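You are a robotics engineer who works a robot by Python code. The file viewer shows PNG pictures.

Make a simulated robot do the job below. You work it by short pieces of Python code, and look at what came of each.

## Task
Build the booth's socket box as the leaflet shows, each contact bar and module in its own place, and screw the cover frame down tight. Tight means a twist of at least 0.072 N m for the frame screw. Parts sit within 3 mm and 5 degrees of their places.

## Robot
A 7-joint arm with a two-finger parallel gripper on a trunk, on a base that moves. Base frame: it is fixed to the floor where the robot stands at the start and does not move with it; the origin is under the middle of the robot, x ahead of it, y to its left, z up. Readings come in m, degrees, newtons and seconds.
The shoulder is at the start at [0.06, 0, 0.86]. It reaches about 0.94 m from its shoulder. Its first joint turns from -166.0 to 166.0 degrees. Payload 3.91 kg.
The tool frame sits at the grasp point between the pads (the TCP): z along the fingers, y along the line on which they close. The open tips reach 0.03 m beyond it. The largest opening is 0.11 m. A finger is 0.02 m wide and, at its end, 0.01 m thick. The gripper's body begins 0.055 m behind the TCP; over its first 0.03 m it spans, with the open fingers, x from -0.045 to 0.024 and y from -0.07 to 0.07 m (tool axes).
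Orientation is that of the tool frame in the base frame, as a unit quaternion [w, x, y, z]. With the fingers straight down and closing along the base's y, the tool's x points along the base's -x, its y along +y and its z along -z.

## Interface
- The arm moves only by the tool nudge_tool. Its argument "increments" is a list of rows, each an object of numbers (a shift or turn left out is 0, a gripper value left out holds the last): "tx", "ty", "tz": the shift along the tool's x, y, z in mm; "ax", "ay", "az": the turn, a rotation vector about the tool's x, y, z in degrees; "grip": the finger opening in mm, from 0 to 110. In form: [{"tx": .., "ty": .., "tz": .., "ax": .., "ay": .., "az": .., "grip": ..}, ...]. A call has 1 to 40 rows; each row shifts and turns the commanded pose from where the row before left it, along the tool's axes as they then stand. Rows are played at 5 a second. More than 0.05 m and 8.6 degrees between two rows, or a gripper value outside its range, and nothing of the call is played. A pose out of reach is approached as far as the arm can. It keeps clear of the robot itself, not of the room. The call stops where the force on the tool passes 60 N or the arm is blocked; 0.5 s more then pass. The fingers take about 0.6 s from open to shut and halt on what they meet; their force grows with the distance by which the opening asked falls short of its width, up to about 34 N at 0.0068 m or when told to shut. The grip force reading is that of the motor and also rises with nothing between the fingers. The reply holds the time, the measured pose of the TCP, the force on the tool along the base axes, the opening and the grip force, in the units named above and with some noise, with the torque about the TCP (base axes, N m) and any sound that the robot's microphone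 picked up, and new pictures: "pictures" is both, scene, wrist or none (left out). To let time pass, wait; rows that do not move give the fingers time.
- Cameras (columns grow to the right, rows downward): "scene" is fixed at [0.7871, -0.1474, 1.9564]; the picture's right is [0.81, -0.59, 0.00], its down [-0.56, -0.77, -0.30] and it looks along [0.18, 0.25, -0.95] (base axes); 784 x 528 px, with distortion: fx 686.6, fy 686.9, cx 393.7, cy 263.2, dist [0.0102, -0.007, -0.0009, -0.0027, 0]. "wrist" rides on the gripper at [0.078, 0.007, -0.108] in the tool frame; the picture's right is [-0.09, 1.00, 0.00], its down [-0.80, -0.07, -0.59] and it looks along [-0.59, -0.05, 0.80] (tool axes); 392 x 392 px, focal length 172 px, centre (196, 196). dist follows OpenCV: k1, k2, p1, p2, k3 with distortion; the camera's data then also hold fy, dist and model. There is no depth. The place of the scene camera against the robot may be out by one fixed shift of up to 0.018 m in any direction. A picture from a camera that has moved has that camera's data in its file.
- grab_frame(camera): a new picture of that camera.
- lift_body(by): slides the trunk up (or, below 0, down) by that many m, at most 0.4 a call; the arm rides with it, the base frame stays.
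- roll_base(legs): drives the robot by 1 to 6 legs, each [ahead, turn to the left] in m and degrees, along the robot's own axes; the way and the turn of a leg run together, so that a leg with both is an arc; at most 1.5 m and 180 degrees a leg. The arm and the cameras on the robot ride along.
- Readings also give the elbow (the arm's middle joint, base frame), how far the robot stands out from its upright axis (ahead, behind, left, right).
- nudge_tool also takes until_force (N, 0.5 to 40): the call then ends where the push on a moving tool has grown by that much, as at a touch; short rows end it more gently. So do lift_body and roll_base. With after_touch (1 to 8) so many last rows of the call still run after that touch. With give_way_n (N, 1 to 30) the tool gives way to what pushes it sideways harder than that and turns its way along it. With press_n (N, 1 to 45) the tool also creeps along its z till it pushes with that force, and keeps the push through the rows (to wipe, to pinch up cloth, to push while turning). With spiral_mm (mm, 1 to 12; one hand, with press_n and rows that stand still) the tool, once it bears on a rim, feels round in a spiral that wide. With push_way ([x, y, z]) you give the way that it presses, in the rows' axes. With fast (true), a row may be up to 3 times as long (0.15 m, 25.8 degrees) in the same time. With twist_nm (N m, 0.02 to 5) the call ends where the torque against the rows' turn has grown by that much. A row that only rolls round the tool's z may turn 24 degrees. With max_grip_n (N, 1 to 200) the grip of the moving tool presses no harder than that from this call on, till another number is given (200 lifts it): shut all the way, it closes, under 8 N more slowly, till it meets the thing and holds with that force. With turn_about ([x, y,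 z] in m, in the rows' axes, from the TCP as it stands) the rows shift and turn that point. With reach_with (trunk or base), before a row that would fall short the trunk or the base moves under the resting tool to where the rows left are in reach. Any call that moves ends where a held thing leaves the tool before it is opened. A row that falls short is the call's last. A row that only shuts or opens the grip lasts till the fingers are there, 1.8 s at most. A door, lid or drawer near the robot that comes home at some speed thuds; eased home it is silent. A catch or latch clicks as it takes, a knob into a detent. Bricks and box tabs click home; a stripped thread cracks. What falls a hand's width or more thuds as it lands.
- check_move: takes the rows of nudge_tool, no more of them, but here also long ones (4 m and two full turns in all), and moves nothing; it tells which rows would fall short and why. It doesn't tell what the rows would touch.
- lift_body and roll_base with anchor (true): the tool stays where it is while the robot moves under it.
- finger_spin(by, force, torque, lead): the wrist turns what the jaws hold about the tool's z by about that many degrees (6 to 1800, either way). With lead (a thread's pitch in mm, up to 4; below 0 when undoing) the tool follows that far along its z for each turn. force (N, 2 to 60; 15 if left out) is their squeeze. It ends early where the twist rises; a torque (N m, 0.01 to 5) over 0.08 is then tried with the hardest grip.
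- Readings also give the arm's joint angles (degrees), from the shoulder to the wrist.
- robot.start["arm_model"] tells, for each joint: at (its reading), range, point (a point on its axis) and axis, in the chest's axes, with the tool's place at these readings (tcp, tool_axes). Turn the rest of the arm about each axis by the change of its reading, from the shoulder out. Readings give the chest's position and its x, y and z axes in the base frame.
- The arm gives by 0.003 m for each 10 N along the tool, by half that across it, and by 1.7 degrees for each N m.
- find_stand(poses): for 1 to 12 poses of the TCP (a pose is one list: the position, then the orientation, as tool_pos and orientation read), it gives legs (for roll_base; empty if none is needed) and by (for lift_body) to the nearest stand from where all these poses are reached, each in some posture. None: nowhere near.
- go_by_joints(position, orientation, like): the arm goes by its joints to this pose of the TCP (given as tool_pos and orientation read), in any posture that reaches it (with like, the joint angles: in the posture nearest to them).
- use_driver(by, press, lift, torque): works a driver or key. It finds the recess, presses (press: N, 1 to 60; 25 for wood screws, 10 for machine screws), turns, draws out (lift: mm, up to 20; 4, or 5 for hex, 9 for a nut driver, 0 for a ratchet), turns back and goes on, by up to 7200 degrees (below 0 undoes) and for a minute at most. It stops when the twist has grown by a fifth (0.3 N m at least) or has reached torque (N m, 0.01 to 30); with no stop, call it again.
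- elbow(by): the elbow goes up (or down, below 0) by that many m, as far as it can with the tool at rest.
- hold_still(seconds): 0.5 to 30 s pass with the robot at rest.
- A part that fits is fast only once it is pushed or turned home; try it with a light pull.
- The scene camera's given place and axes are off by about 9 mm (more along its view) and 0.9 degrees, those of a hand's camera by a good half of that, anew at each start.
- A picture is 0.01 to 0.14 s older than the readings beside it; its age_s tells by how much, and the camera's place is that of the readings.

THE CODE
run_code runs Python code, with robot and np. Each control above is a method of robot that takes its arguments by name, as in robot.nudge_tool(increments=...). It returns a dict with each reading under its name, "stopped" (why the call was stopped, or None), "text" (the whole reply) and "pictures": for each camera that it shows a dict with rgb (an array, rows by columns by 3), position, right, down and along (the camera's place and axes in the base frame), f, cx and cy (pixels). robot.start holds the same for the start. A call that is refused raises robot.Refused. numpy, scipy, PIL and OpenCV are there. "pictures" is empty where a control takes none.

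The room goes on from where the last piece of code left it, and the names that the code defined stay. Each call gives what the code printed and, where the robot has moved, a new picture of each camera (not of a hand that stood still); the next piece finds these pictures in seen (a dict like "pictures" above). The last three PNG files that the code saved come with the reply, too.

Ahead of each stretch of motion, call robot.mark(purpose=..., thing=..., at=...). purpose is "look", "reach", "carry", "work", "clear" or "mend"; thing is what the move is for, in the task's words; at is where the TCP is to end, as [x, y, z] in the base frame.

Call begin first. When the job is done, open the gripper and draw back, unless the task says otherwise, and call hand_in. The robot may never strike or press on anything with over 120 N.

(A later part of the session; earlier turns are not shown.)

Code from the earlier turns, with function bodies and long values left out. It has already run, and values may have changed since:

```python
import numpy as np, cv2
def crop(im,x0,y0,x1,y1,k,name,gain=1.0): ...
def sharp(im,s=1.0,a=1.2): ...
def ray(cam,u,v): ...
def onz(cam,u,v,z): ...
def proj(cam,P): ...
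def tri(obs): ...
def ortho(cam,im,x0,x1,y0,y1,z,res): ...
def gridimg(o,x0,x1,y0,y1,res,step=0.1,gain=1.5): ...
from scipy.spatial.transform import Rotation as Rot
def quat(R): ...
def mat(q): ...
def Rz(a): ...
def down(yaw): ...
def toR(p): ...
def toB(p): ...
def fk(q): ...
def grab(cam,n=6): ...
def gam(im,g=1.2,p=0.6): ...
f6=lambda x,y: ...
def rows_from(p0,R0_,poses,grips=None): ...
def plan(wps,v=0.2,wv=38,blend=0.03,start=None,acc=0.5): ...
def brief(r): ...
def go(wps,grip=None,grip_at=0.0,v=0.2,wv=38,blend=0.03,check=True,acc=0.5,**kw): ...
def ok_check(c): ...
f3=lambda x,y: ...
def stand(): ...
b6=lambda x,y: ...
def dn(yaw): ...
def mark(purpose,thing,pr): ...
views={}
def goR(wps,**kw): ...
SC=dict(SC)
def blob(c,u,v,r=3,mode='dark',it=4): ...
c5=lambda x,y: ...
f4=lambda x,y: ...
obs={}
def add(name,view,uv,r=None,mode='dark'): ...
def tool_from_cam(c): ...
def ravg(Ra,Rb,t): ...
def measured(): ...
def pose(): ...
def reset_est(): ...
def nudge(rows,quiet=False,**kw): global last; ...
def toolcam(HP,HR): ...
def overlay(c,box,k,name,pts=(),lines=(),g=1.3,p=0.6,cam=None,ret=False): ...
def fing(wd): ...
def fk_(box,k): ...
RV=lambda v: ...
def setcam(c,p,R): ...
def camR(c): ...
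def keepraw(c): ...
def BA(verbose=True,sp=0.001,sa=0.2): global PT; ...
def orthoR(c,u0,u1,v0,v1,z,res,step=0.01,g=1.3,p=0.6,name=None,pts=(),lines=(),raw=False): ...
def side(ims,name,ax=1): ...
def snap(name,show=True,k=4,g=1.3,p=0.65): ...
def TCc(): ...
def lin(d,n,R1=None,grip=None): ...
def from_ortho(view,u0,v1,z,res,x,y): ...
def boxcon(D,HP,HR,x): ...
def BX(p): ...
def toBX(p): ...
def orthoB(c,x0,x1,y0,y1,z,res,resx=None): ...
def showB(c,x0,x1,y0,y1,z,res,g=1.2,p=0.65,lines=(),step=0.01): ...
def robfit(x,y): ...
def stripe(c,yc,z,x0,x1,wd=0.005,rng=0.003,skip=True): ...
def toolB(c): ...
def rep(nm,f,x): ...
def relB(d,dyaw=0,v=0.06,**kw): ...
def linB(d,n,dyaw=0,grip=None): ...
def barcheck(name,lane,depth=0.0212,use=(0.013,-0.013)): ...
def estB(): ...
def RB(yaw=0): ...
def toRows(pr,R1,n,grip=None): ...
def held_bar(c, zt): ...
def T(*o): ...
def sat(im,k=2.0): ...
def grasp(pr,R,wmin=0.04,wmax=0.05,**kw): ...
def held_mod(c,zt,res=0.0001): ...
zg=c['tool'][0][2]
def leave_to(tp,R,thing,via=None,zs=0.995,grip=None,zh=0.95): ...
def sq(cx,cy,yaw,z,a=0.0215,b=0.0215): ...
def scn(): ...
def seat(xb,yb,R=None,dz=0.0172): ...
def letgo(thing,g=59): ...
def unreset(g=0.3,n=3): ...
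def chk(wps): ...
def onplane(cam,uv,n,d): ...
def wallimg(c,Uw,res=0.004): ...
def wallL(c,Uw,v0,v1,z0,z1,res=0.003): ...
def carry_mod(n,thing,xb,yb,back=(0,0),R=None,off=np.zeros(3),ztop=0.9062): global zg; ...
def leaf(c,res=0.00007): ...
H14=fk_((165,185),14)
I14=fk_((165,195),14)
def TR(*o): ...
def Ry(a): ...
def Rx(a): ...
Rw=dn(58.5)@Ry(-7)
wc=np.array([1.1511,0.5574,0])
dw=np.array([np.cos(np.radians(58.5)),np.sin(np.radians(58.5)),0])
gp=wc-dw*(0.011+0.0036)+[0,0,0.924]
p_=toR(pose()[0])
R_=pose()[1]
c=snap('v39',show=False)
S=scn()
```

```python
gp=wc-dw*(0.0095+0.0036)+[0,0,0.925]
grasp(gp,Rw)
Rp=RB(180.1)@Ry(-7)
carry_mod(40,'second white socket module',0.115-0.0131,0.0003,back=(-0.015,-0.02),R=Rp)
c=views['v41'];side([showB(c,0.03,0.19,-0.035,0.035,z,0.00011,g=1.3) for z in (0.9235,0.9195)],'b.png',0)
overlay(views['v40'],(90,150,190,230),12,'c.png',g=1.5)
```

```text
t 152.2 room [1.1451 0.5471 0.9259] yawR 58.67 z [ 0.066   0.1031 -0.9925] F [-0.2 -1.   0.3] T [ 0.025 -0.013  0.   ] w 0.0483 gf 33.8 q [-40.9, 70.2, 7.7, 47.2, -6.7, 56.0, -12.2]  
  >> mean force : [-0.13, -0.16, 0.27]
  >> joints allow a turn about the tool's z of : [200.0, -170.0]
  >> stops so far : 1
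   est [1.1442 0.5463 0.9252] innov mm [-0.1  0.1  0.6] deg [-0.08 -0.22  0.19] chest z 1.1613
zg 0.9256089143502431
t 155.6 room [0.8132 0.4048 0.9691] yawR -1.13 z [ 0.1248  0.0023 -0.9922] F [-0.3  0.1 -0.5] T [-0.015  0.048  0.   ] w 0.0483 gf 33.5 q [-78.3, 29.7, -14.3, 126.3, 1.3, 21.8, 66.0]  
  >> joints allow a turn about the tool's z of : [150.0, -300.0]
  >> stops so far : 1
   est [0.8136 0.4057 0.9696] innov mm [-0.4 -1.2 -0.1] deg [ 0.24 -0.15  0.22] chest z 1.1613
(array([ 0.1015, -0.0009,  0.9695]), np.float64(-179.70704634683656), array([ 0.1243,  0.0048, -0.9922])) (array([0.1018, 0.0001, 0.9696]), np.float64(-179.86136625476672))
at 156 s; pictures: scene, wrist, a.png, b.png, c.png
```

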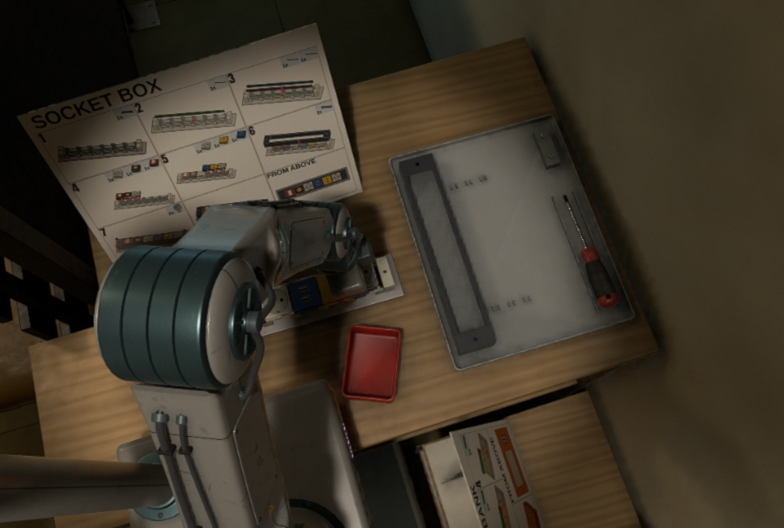

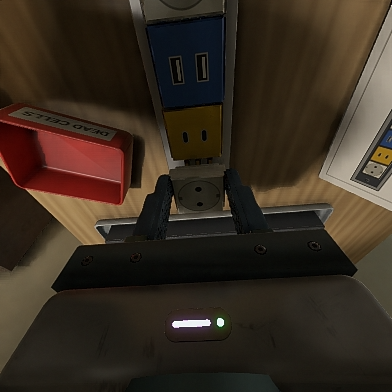

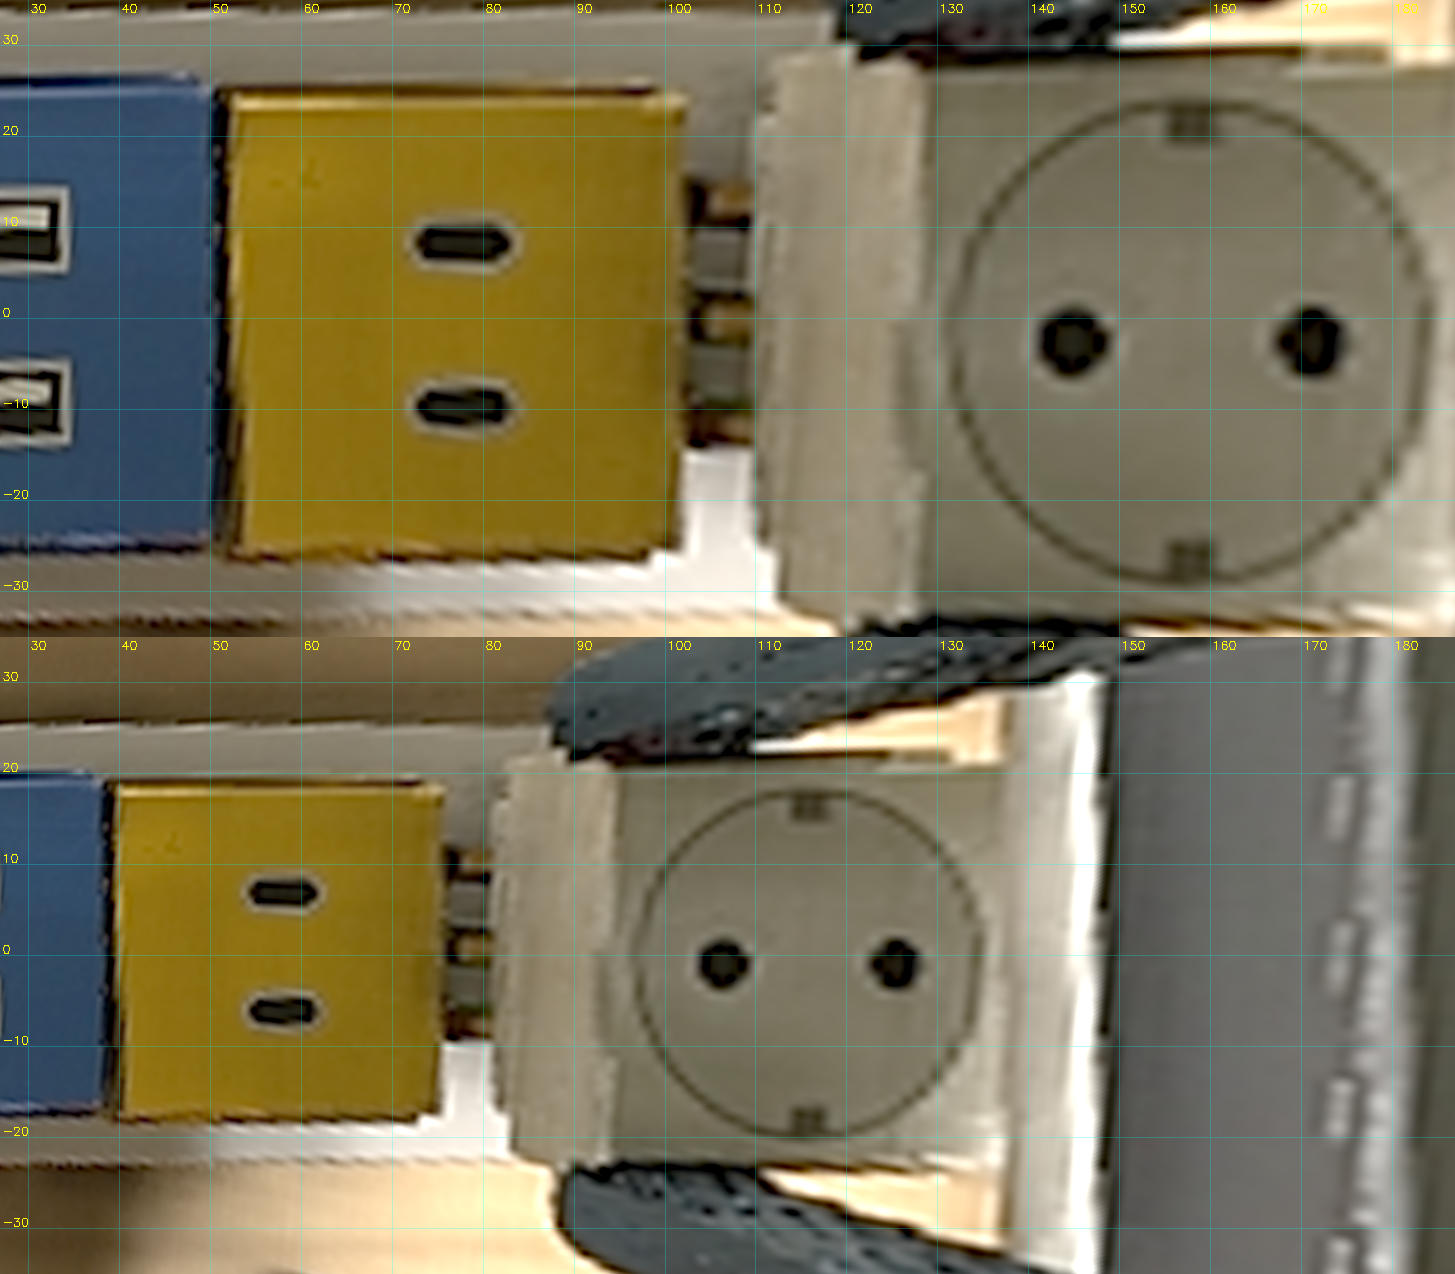

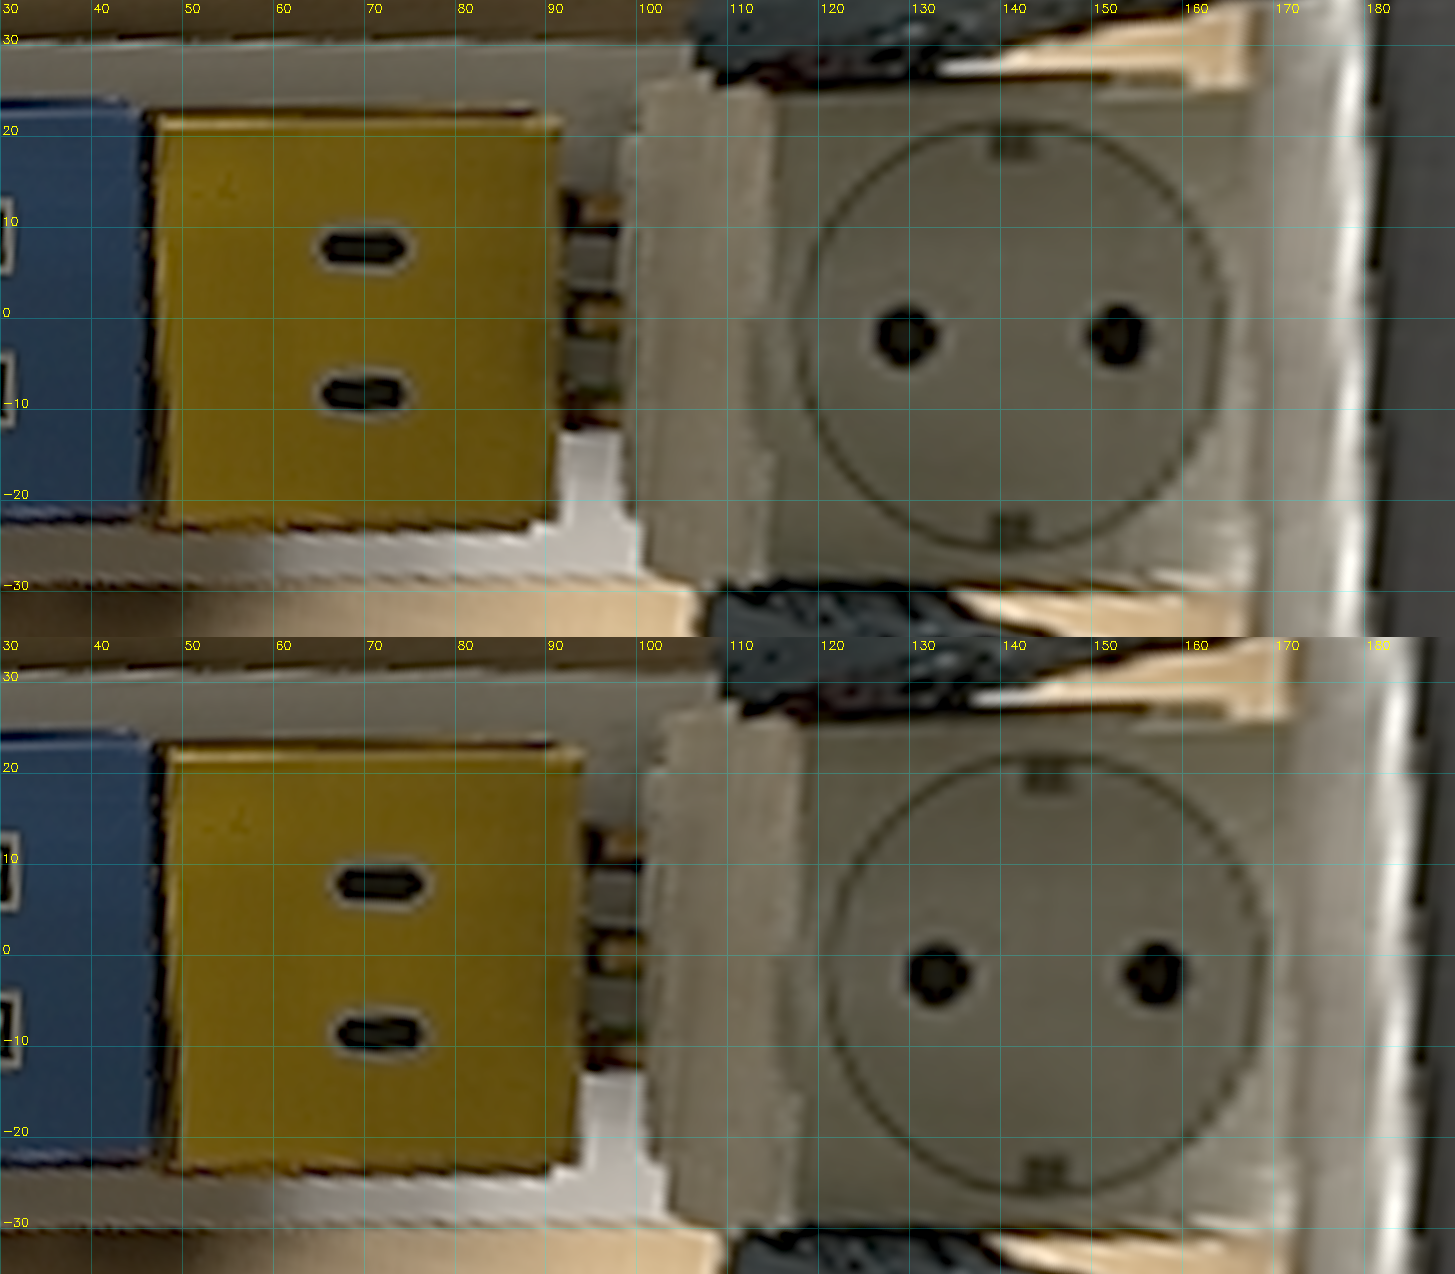

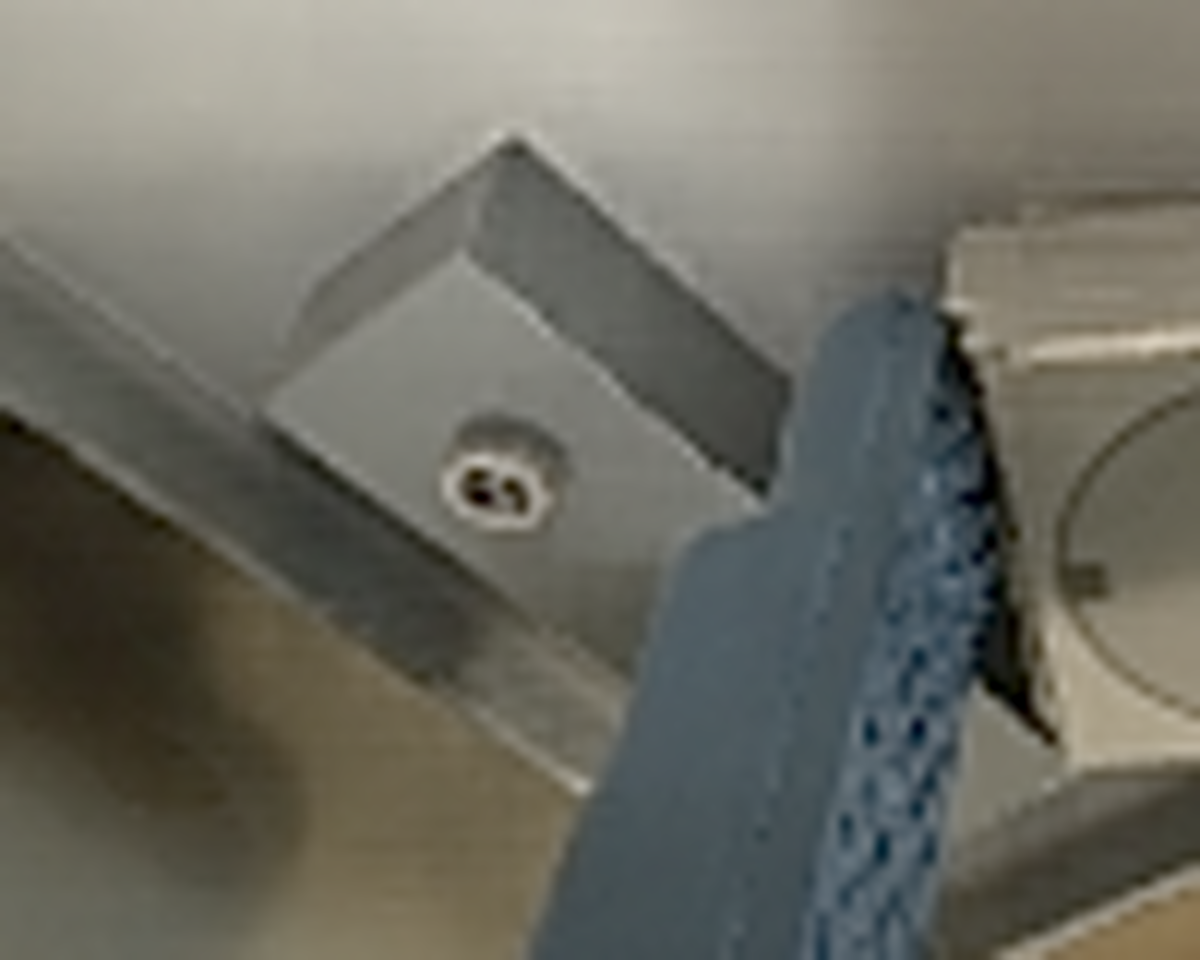

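```python
seat(0.1017,0.0002,R=Rp)
fN,e=TR(('v29',blob(views['v29'],*f4(1507,628),7)),('sc',obs['frN']['sc']),('w4',obs['frN']['w4']));print(fN,e)
fF=toR(onz(SC,*obs['frF']['sc'],fN[2]));fNs=toR(onz(SC,*obs['frN']['sc'],fN[2]));print(fF,fNs,np.linalg.norm(fF-fNs),(fF+fNs)/2,np.degrees(np.arctan2(*(fF-fNs)[1::-1])))
side([orthoR(views[v],0.925,1.015,0.235,0.33,fN[2],0.00018,g=2) for v in('sc','v29','v1')],'a.png')
```

```text
t 158.3 room [0.8143 0.4051 0.9427] yawR -1.14 z [ 0.1251  0.0004 -0.9921] F [ 0.2 -1.4  0.8] T [-0.041 -0.003  0.03 ] w 0.0483 gf 33.3 q [-77.4, 33.7, -13.2, 125.9, 2.2, 18.3, 65.7] STOP stopped in row 11: the force on the tool changed by as much as was asked; the commanded pose now lies on the row's line, as far along as the tool got
  >> joints allow a turn about the tool's z of : [160.0, -300.0]
  >> stops so far : 1
  >> stopped in row 11 : the force on the tool changed by as much as was asked; the commanded pose now lies on the row's line, as far along as the tool got
   est [0.8146 0.4054 0.9425] innov mm [ 1.1 -0.5  4.7] deg [ 0.12 -0.16  0.28] chest z 1.1612
seat depth 0.016881744276099786 (array([ 0.1028, -0.0002,  0.9425]), np.float64(-179.63591168768755))
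[0.9656 0.2581 0.9152] [0.0004, 0.0006, 0.0009]
[0.9738 0.5664 0.9152] [0.9659 0.2587 0.9152] 0.3078106621768046 [0.9699 0.4126 0.9152] 88.52404129943008
at 158 s; pictures: scene, wrist, a.png
```

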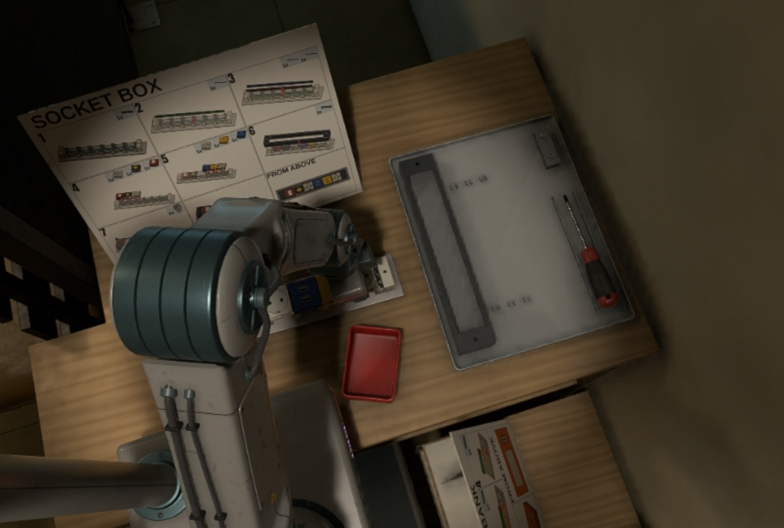

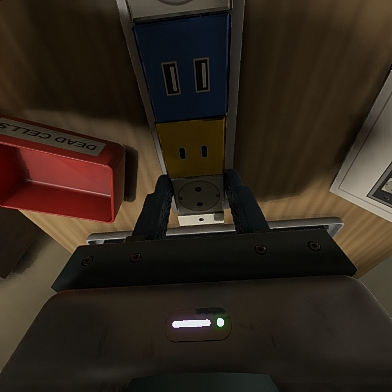

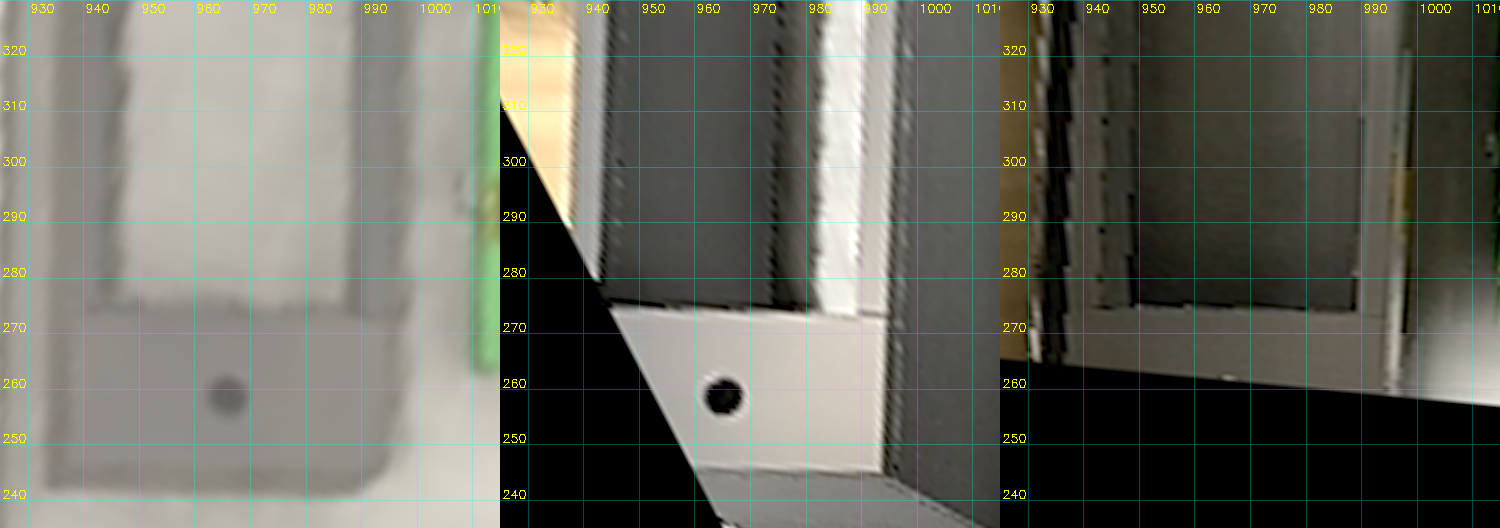

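```python
letgo('second white socket module',62)
leave_to([0.9698,0.4124],dn(88.5),'cover frame',grip=72,zh=0.962)
c=snap('v42',show=False)
overlay(c,(0,0,392,245),4,'a.png',lines=[sq(0.9698,0.4124,88.5,0.916,0.11,0.028),sq(0.9698,0.4124,88.5,0.916,0.11,0.023)],g=2)
S=scn();side([showB(S,-0.18,0.18,-0.045,0.045,0.9235,0.00025,g=2,step=0.023)],'b.png')
```

```text
t 162.7 room [0.9692 0.4112 0.9622] yawR 88.37 z [ 0.  0. -1.] F [-0.4 -0.1  0.4] T [-0.044  0.007  0.01 ] w 0.0717 gf 0.1 q [-35.9, 40.3, 14.9, 104.9, -16.0, 37.0, -27.9]  
  >> joints allow a turn about the tool's z of : [260.0, -180.0]
  >> stops so far : 1
   est [0.9695 0.412  0.9624] innov mm [-0.8 -1.1  1.1] deg [-0.13  0.02 -0.14] chest z 1.1613
at 163 s; pictures: scene, wrist, a.png, b.png
```

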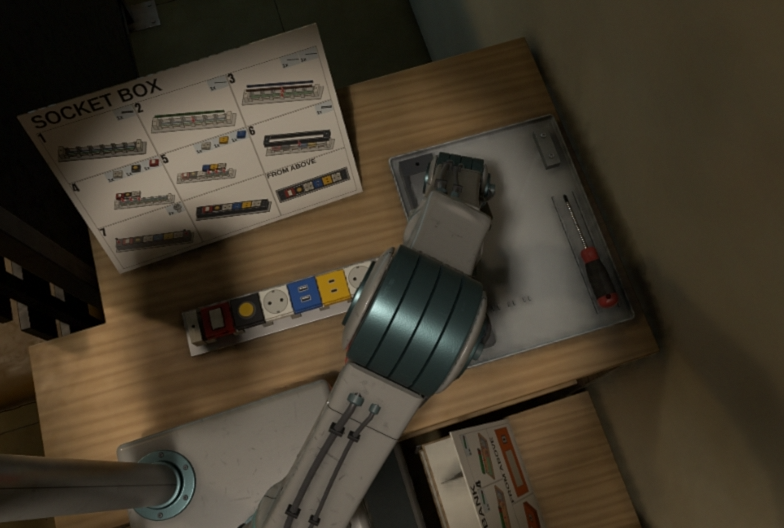

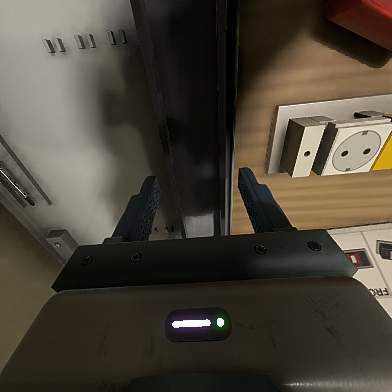

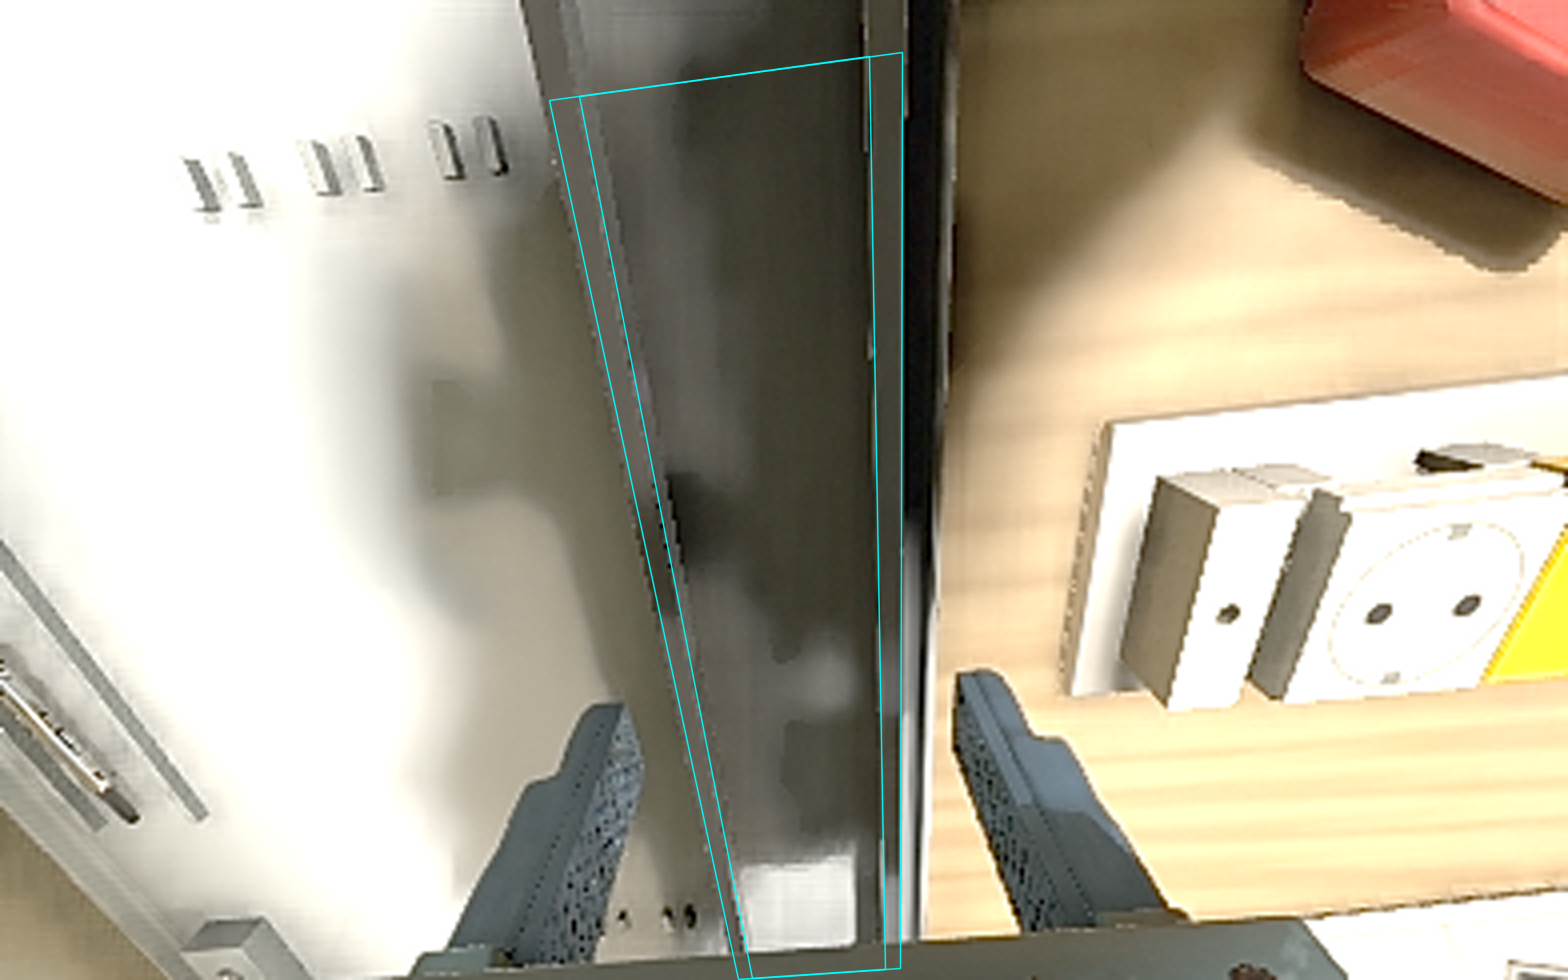

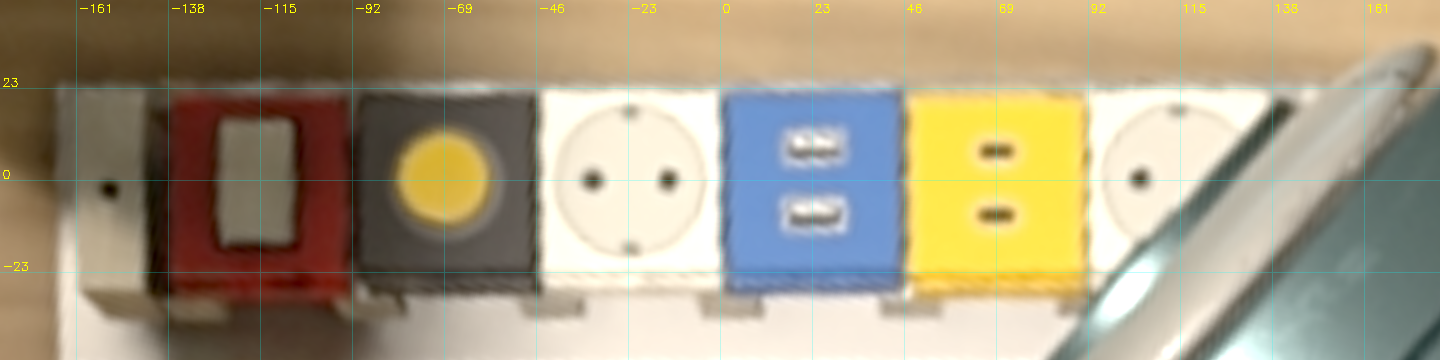

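```python
grasp([0.9697,0.4124,0.927],dn(88.5),0.05,0.062)
c=snap('v43',show=False);zg=c['tool'][0][2];gF_=toR(c['tool'][0]);print(gF_)
S=scn();print('far hole',toR(onz(SC,*blob(S,*obs['frF']['sc'],4),0.9152)))
mark('carry','cover frame',BX([0,0,zg+0.006]))
goR([([0.9697,0.4124,1.012],dn(88.5)),(BX([0,-0.0003,1.012]),RB(0.1)),(BX([0,-0.0003,zg+0.053]),RB(0.1))],v=0.14,wv=34,blend=0.025,acc=0.3)
c=snap('v44',show=False);tb=toolB(c);print(tb,estB())
zf=tb[0][2]-(zg-0.9158)
side([showB(c,-0.09,0.12,-0.035,0.035,z,0.00014,g=2) for z in (0.9235,zf)],'a.png',0)
S=scn();side([showB(S,-0.18,0.18,-0.06,0.045,zf,0.00025,g=3,step=0.022)],'b.png')
```

```text
t 164.8 room [0.9691 0.4124 0.927 ] yawR 88.30 z [-0.0012 -0.0016 -1.    ] F [ 0.4 -0.5  0.2] T [ 0.135 -0.093  0.02 ] w 0.0578 gf 33.8 q [-36.9, 44.5, 13.5, 104.6, -17.4, 33.1, -26.8]  
  >> mean force : [-0.2, -0.16, 0.34]
  >> joints allow a turn about the tool's z of : [260.0, -180.0]
  >> stops so far : 1
   est [0.9696 0.4123 0.927 ] innov mm [-0.5 -0.4  0.2] deg [-0.17  0.08 -0.22] chest z 1.1613
[0.9692 0.412  0.9272]
far hole [0.9736 0.5665 0.9152]
t 169.2 room [0.7118 0.4082 0.9803] yawR 178.66 z [-0.0062  0.0011 -1.    ] F [-0.2  0.  -2.2] T [0.01  0.003 0.03 ] w 0.0578 gf 33.4 q [-44.7, 30.7, 37.4, 130.0, -37.4, 30.0, -67.0]  
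  >> joints allow a turn about the tool's z of : [310.0, -130.0]
  >> stops so far : 1
   est [0.7117 0.4079 0.9802] innov mm [-0.4 -0.3  0.2] deg [ 0.06  0.39 -0.01] chest z 1.1613
(array([-0.0004, -0.0006,  0.9803]), np.float64(0.08518027167688695), array([-0.0068,  0.0009, -1.    ])) (array([-0.0001, -0.0004,  0.9802]), np.float64(0.09700743110229304))
at 169 s; pictures: scene, wrist, a.png, b.png
```

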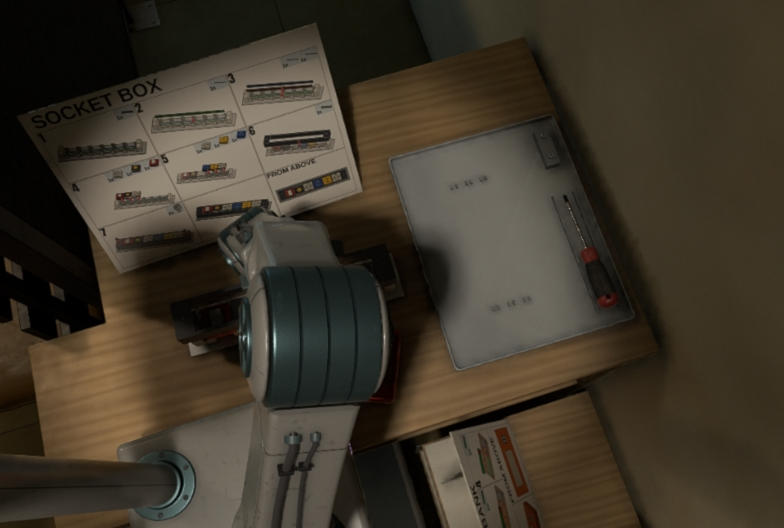

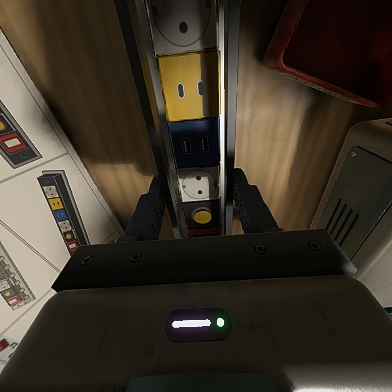

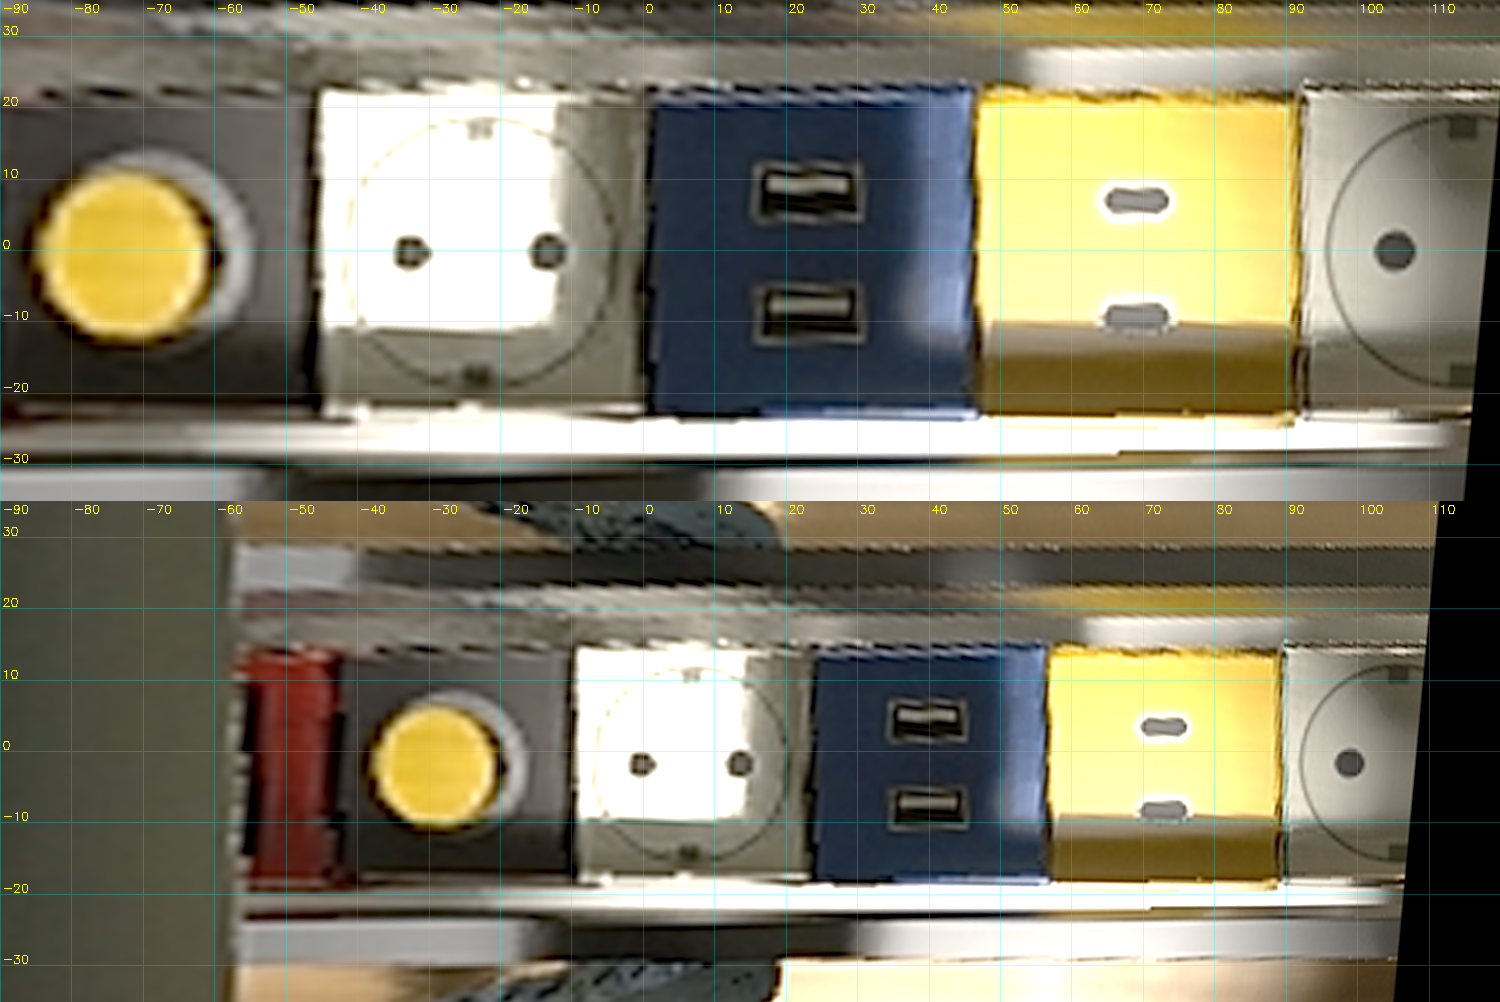

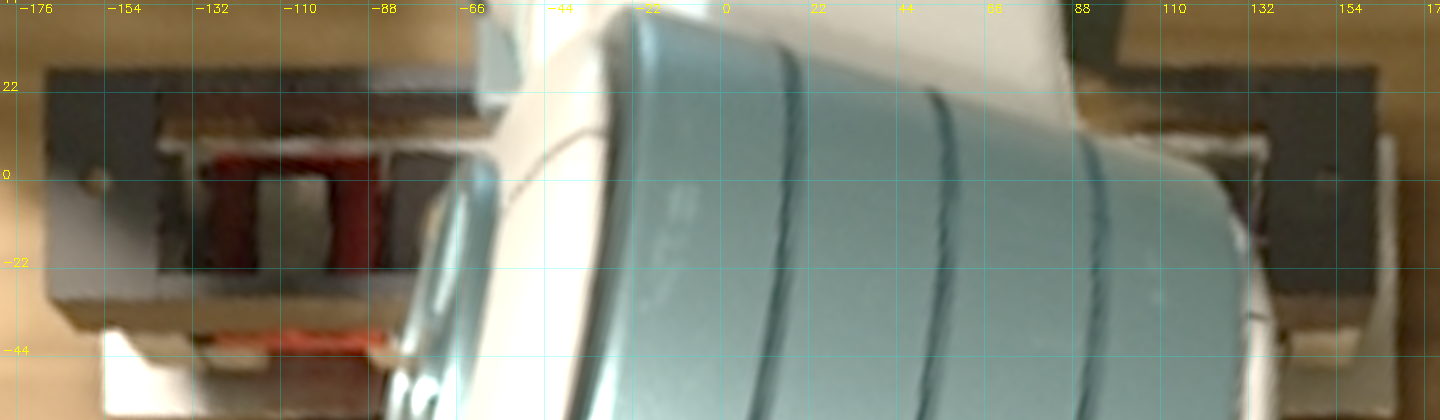

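```python
rows=toRows(BX([0.0014,-0.0004,zg+0.044]),RB(0.1),3)+linB([0,0,-0.028],10)
nudge(rows,until_force=3.5)
c=snap('v45',show=False);tb=toolB(c);print(tb,estB(),tb[0][2]-zg)
zf=tb[0][2]-(zg-0.9158)
side([showB(c,-0.09,0.12,-0.035,0.035,z,0.00014,g=2) for z in (0.9235,zf)],'a.png',0)
S=scn();side([showB(S,-0.18,0.18,-0.06,0.045,zf,0.00025,g=3,step=0.022)],'b.png')
```

```text
t 171.4 room [0.7125 0.4089 0.9617] yawR 178.55 z [ 0.0048 -0.0054 -1.    ] F [-0.9  0.4 -1.6] T [ 0.006 -0.082  0.01 ] w 0.0578 gf 33.6 q [-47.7, 32.8, 34.0, 129.8, -40.7, 28.2, -64.0] STOP stopped in row 8: the force on the tool changed by as much as was asked; the commanded pose now lies on the row's line, as far along as the tool got
  >> joints allow a turn about the tool's z of : [320.0, -130.0]
  >> stops so far : 1
  >> stopped in row 8 : the force on the tool changed by as much as was asked; the commanded pose now lies on the row's line, as far along as the tool got
   est [0.7131 0.4087 0.9624] innov mm [-0.1  0.9 19.3] deg [-0.18 -0.36 -0.07] chest z 1.1612
(array([0.0013, 0.0005, 0.9624]), np.float64(0.03171987325548854), array([ 0.0064, -0.0031, -1.    ])) (array([0.0013, 0.0005, 0.9624]), np.float64(0.031719873255495065)) 0.035268583017320054
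at 171 s; pictures: scene, wrist, a.png, b.png
```

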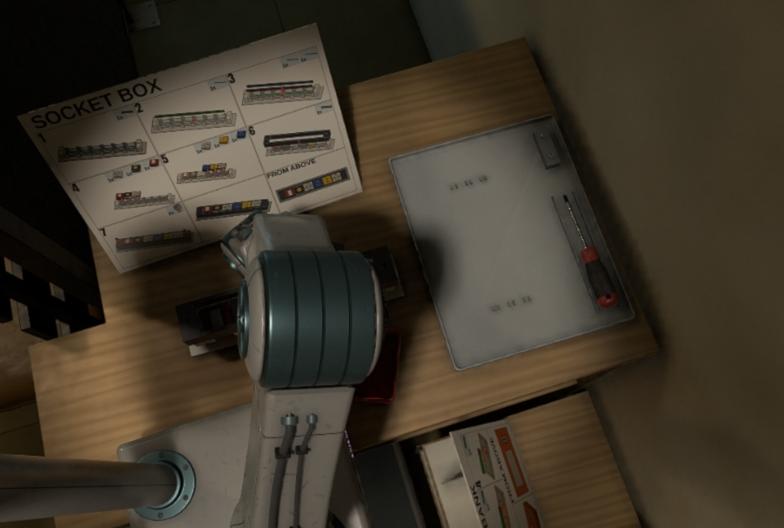

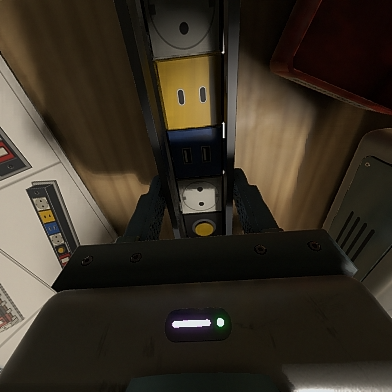

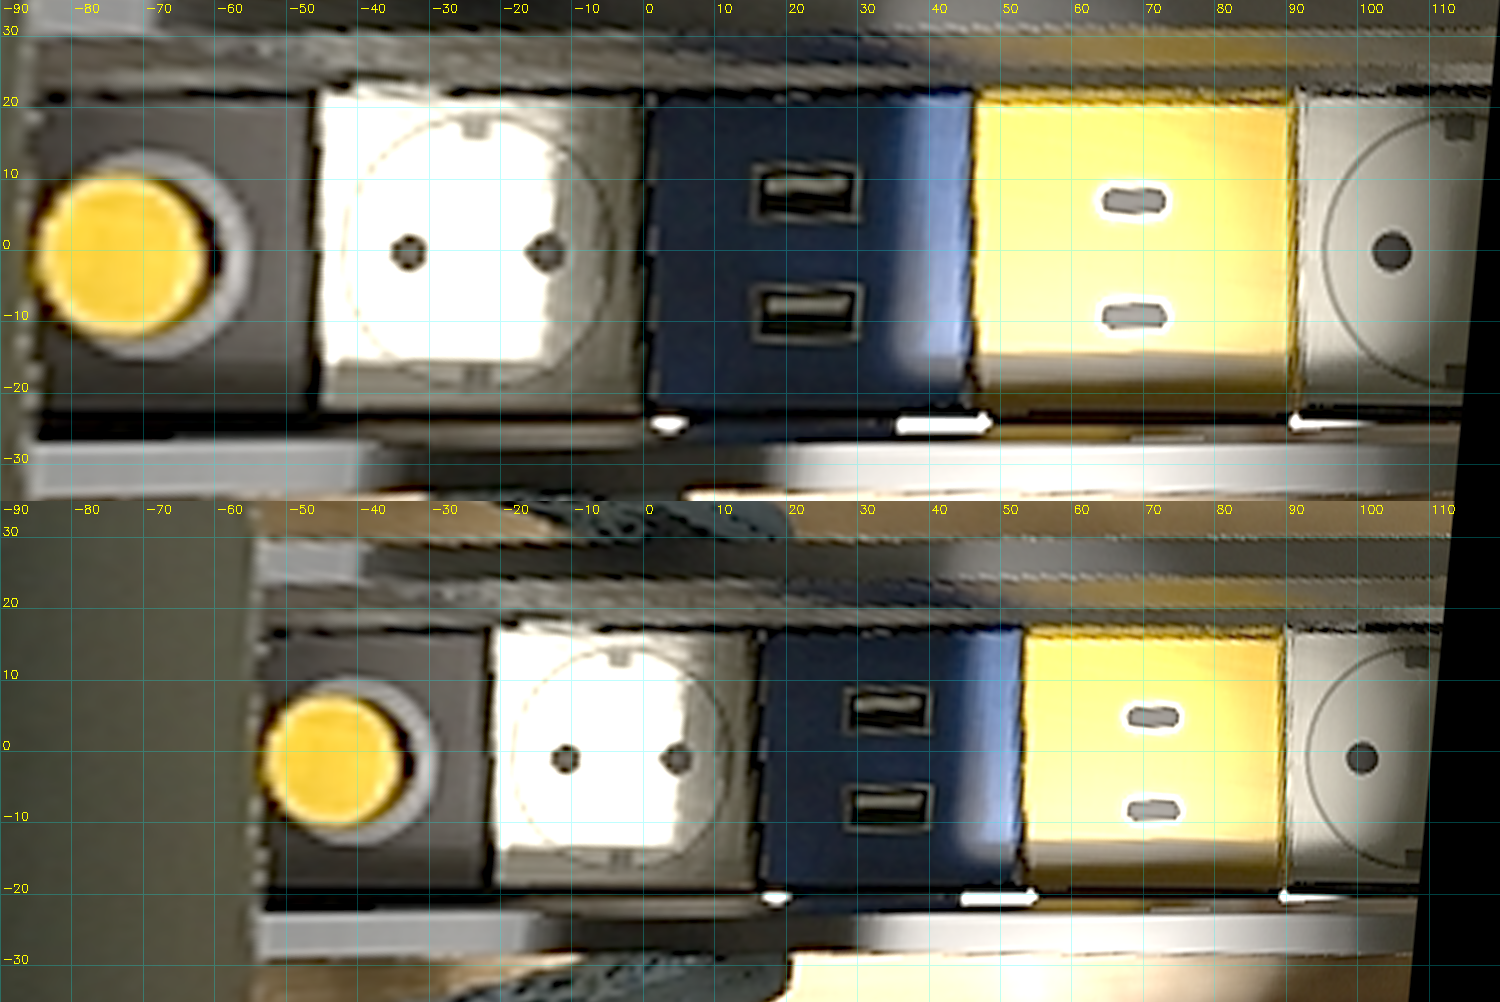

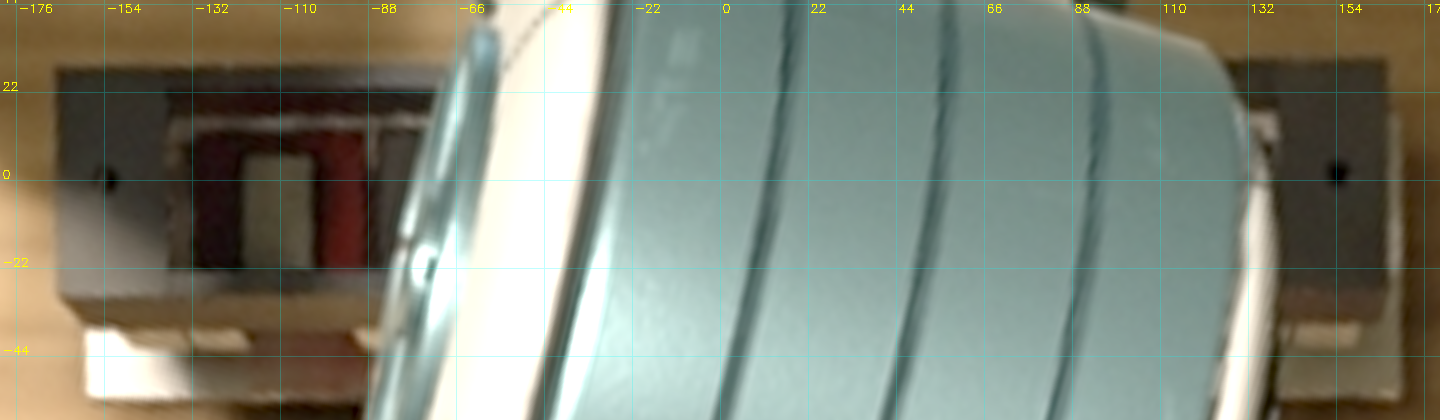

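```python
rows=linB([-0.0002,-0.0013,0.0005],1)+[{}]+linB([0,0,-0.019],7)
nudge(rows,until_force=3.5)
def framecheck(n):
    c=snap(n,show=False);tb=toolB(c);print(tb,estB(),tb[0][2]-zg)
    zf=tb[0][2]-(zg-0.9158)
    side([showB(c,-0.09,0.12,-0.035,0.035,z,0.00014,g=2) for z in (0.9235,zf)],'a.png',0)
    S=scn();side([showB(S,-0.18,0.18,-0.06,0.045,zf,0.00025,g=3,step=0.022)],'b.png')
framecheck('v46')
```

```text
t 173.5 room [0.712  0.4084 0.943 ] yawR 178.55 z [-0.0042  0.0014 -1.    ] F [ 0.3  0.2 -2.4] T [ 0.032 -0.    -0.02 ] w 0.0578 gf 34.3 q [-49.8, 35.1, 31.1, 130.1, -43.5, 25.3, -61.7]  
  >> joints allow a turn about the tool's z of : [320.0, -130.0]
  >> stops so far : 1
   est [0.7125 0.4077 0.9436] innov mm [-0.8  0.4 -0.7] deg [ 0.24  0.57 -0.01] chest z 1.1612
(array([ 0.0003, -0.0004,  0.9433]), np.float64(0.016662070228689534), array([-0.0036,  0.0009, -1.    ])) (array([ 0.0007, -0.0006,  0.9436]), np.float64(0.02390694736071177)) 0.01609629311168259
at 174 s; pictures: scene, wrist, a.png, b.png
```

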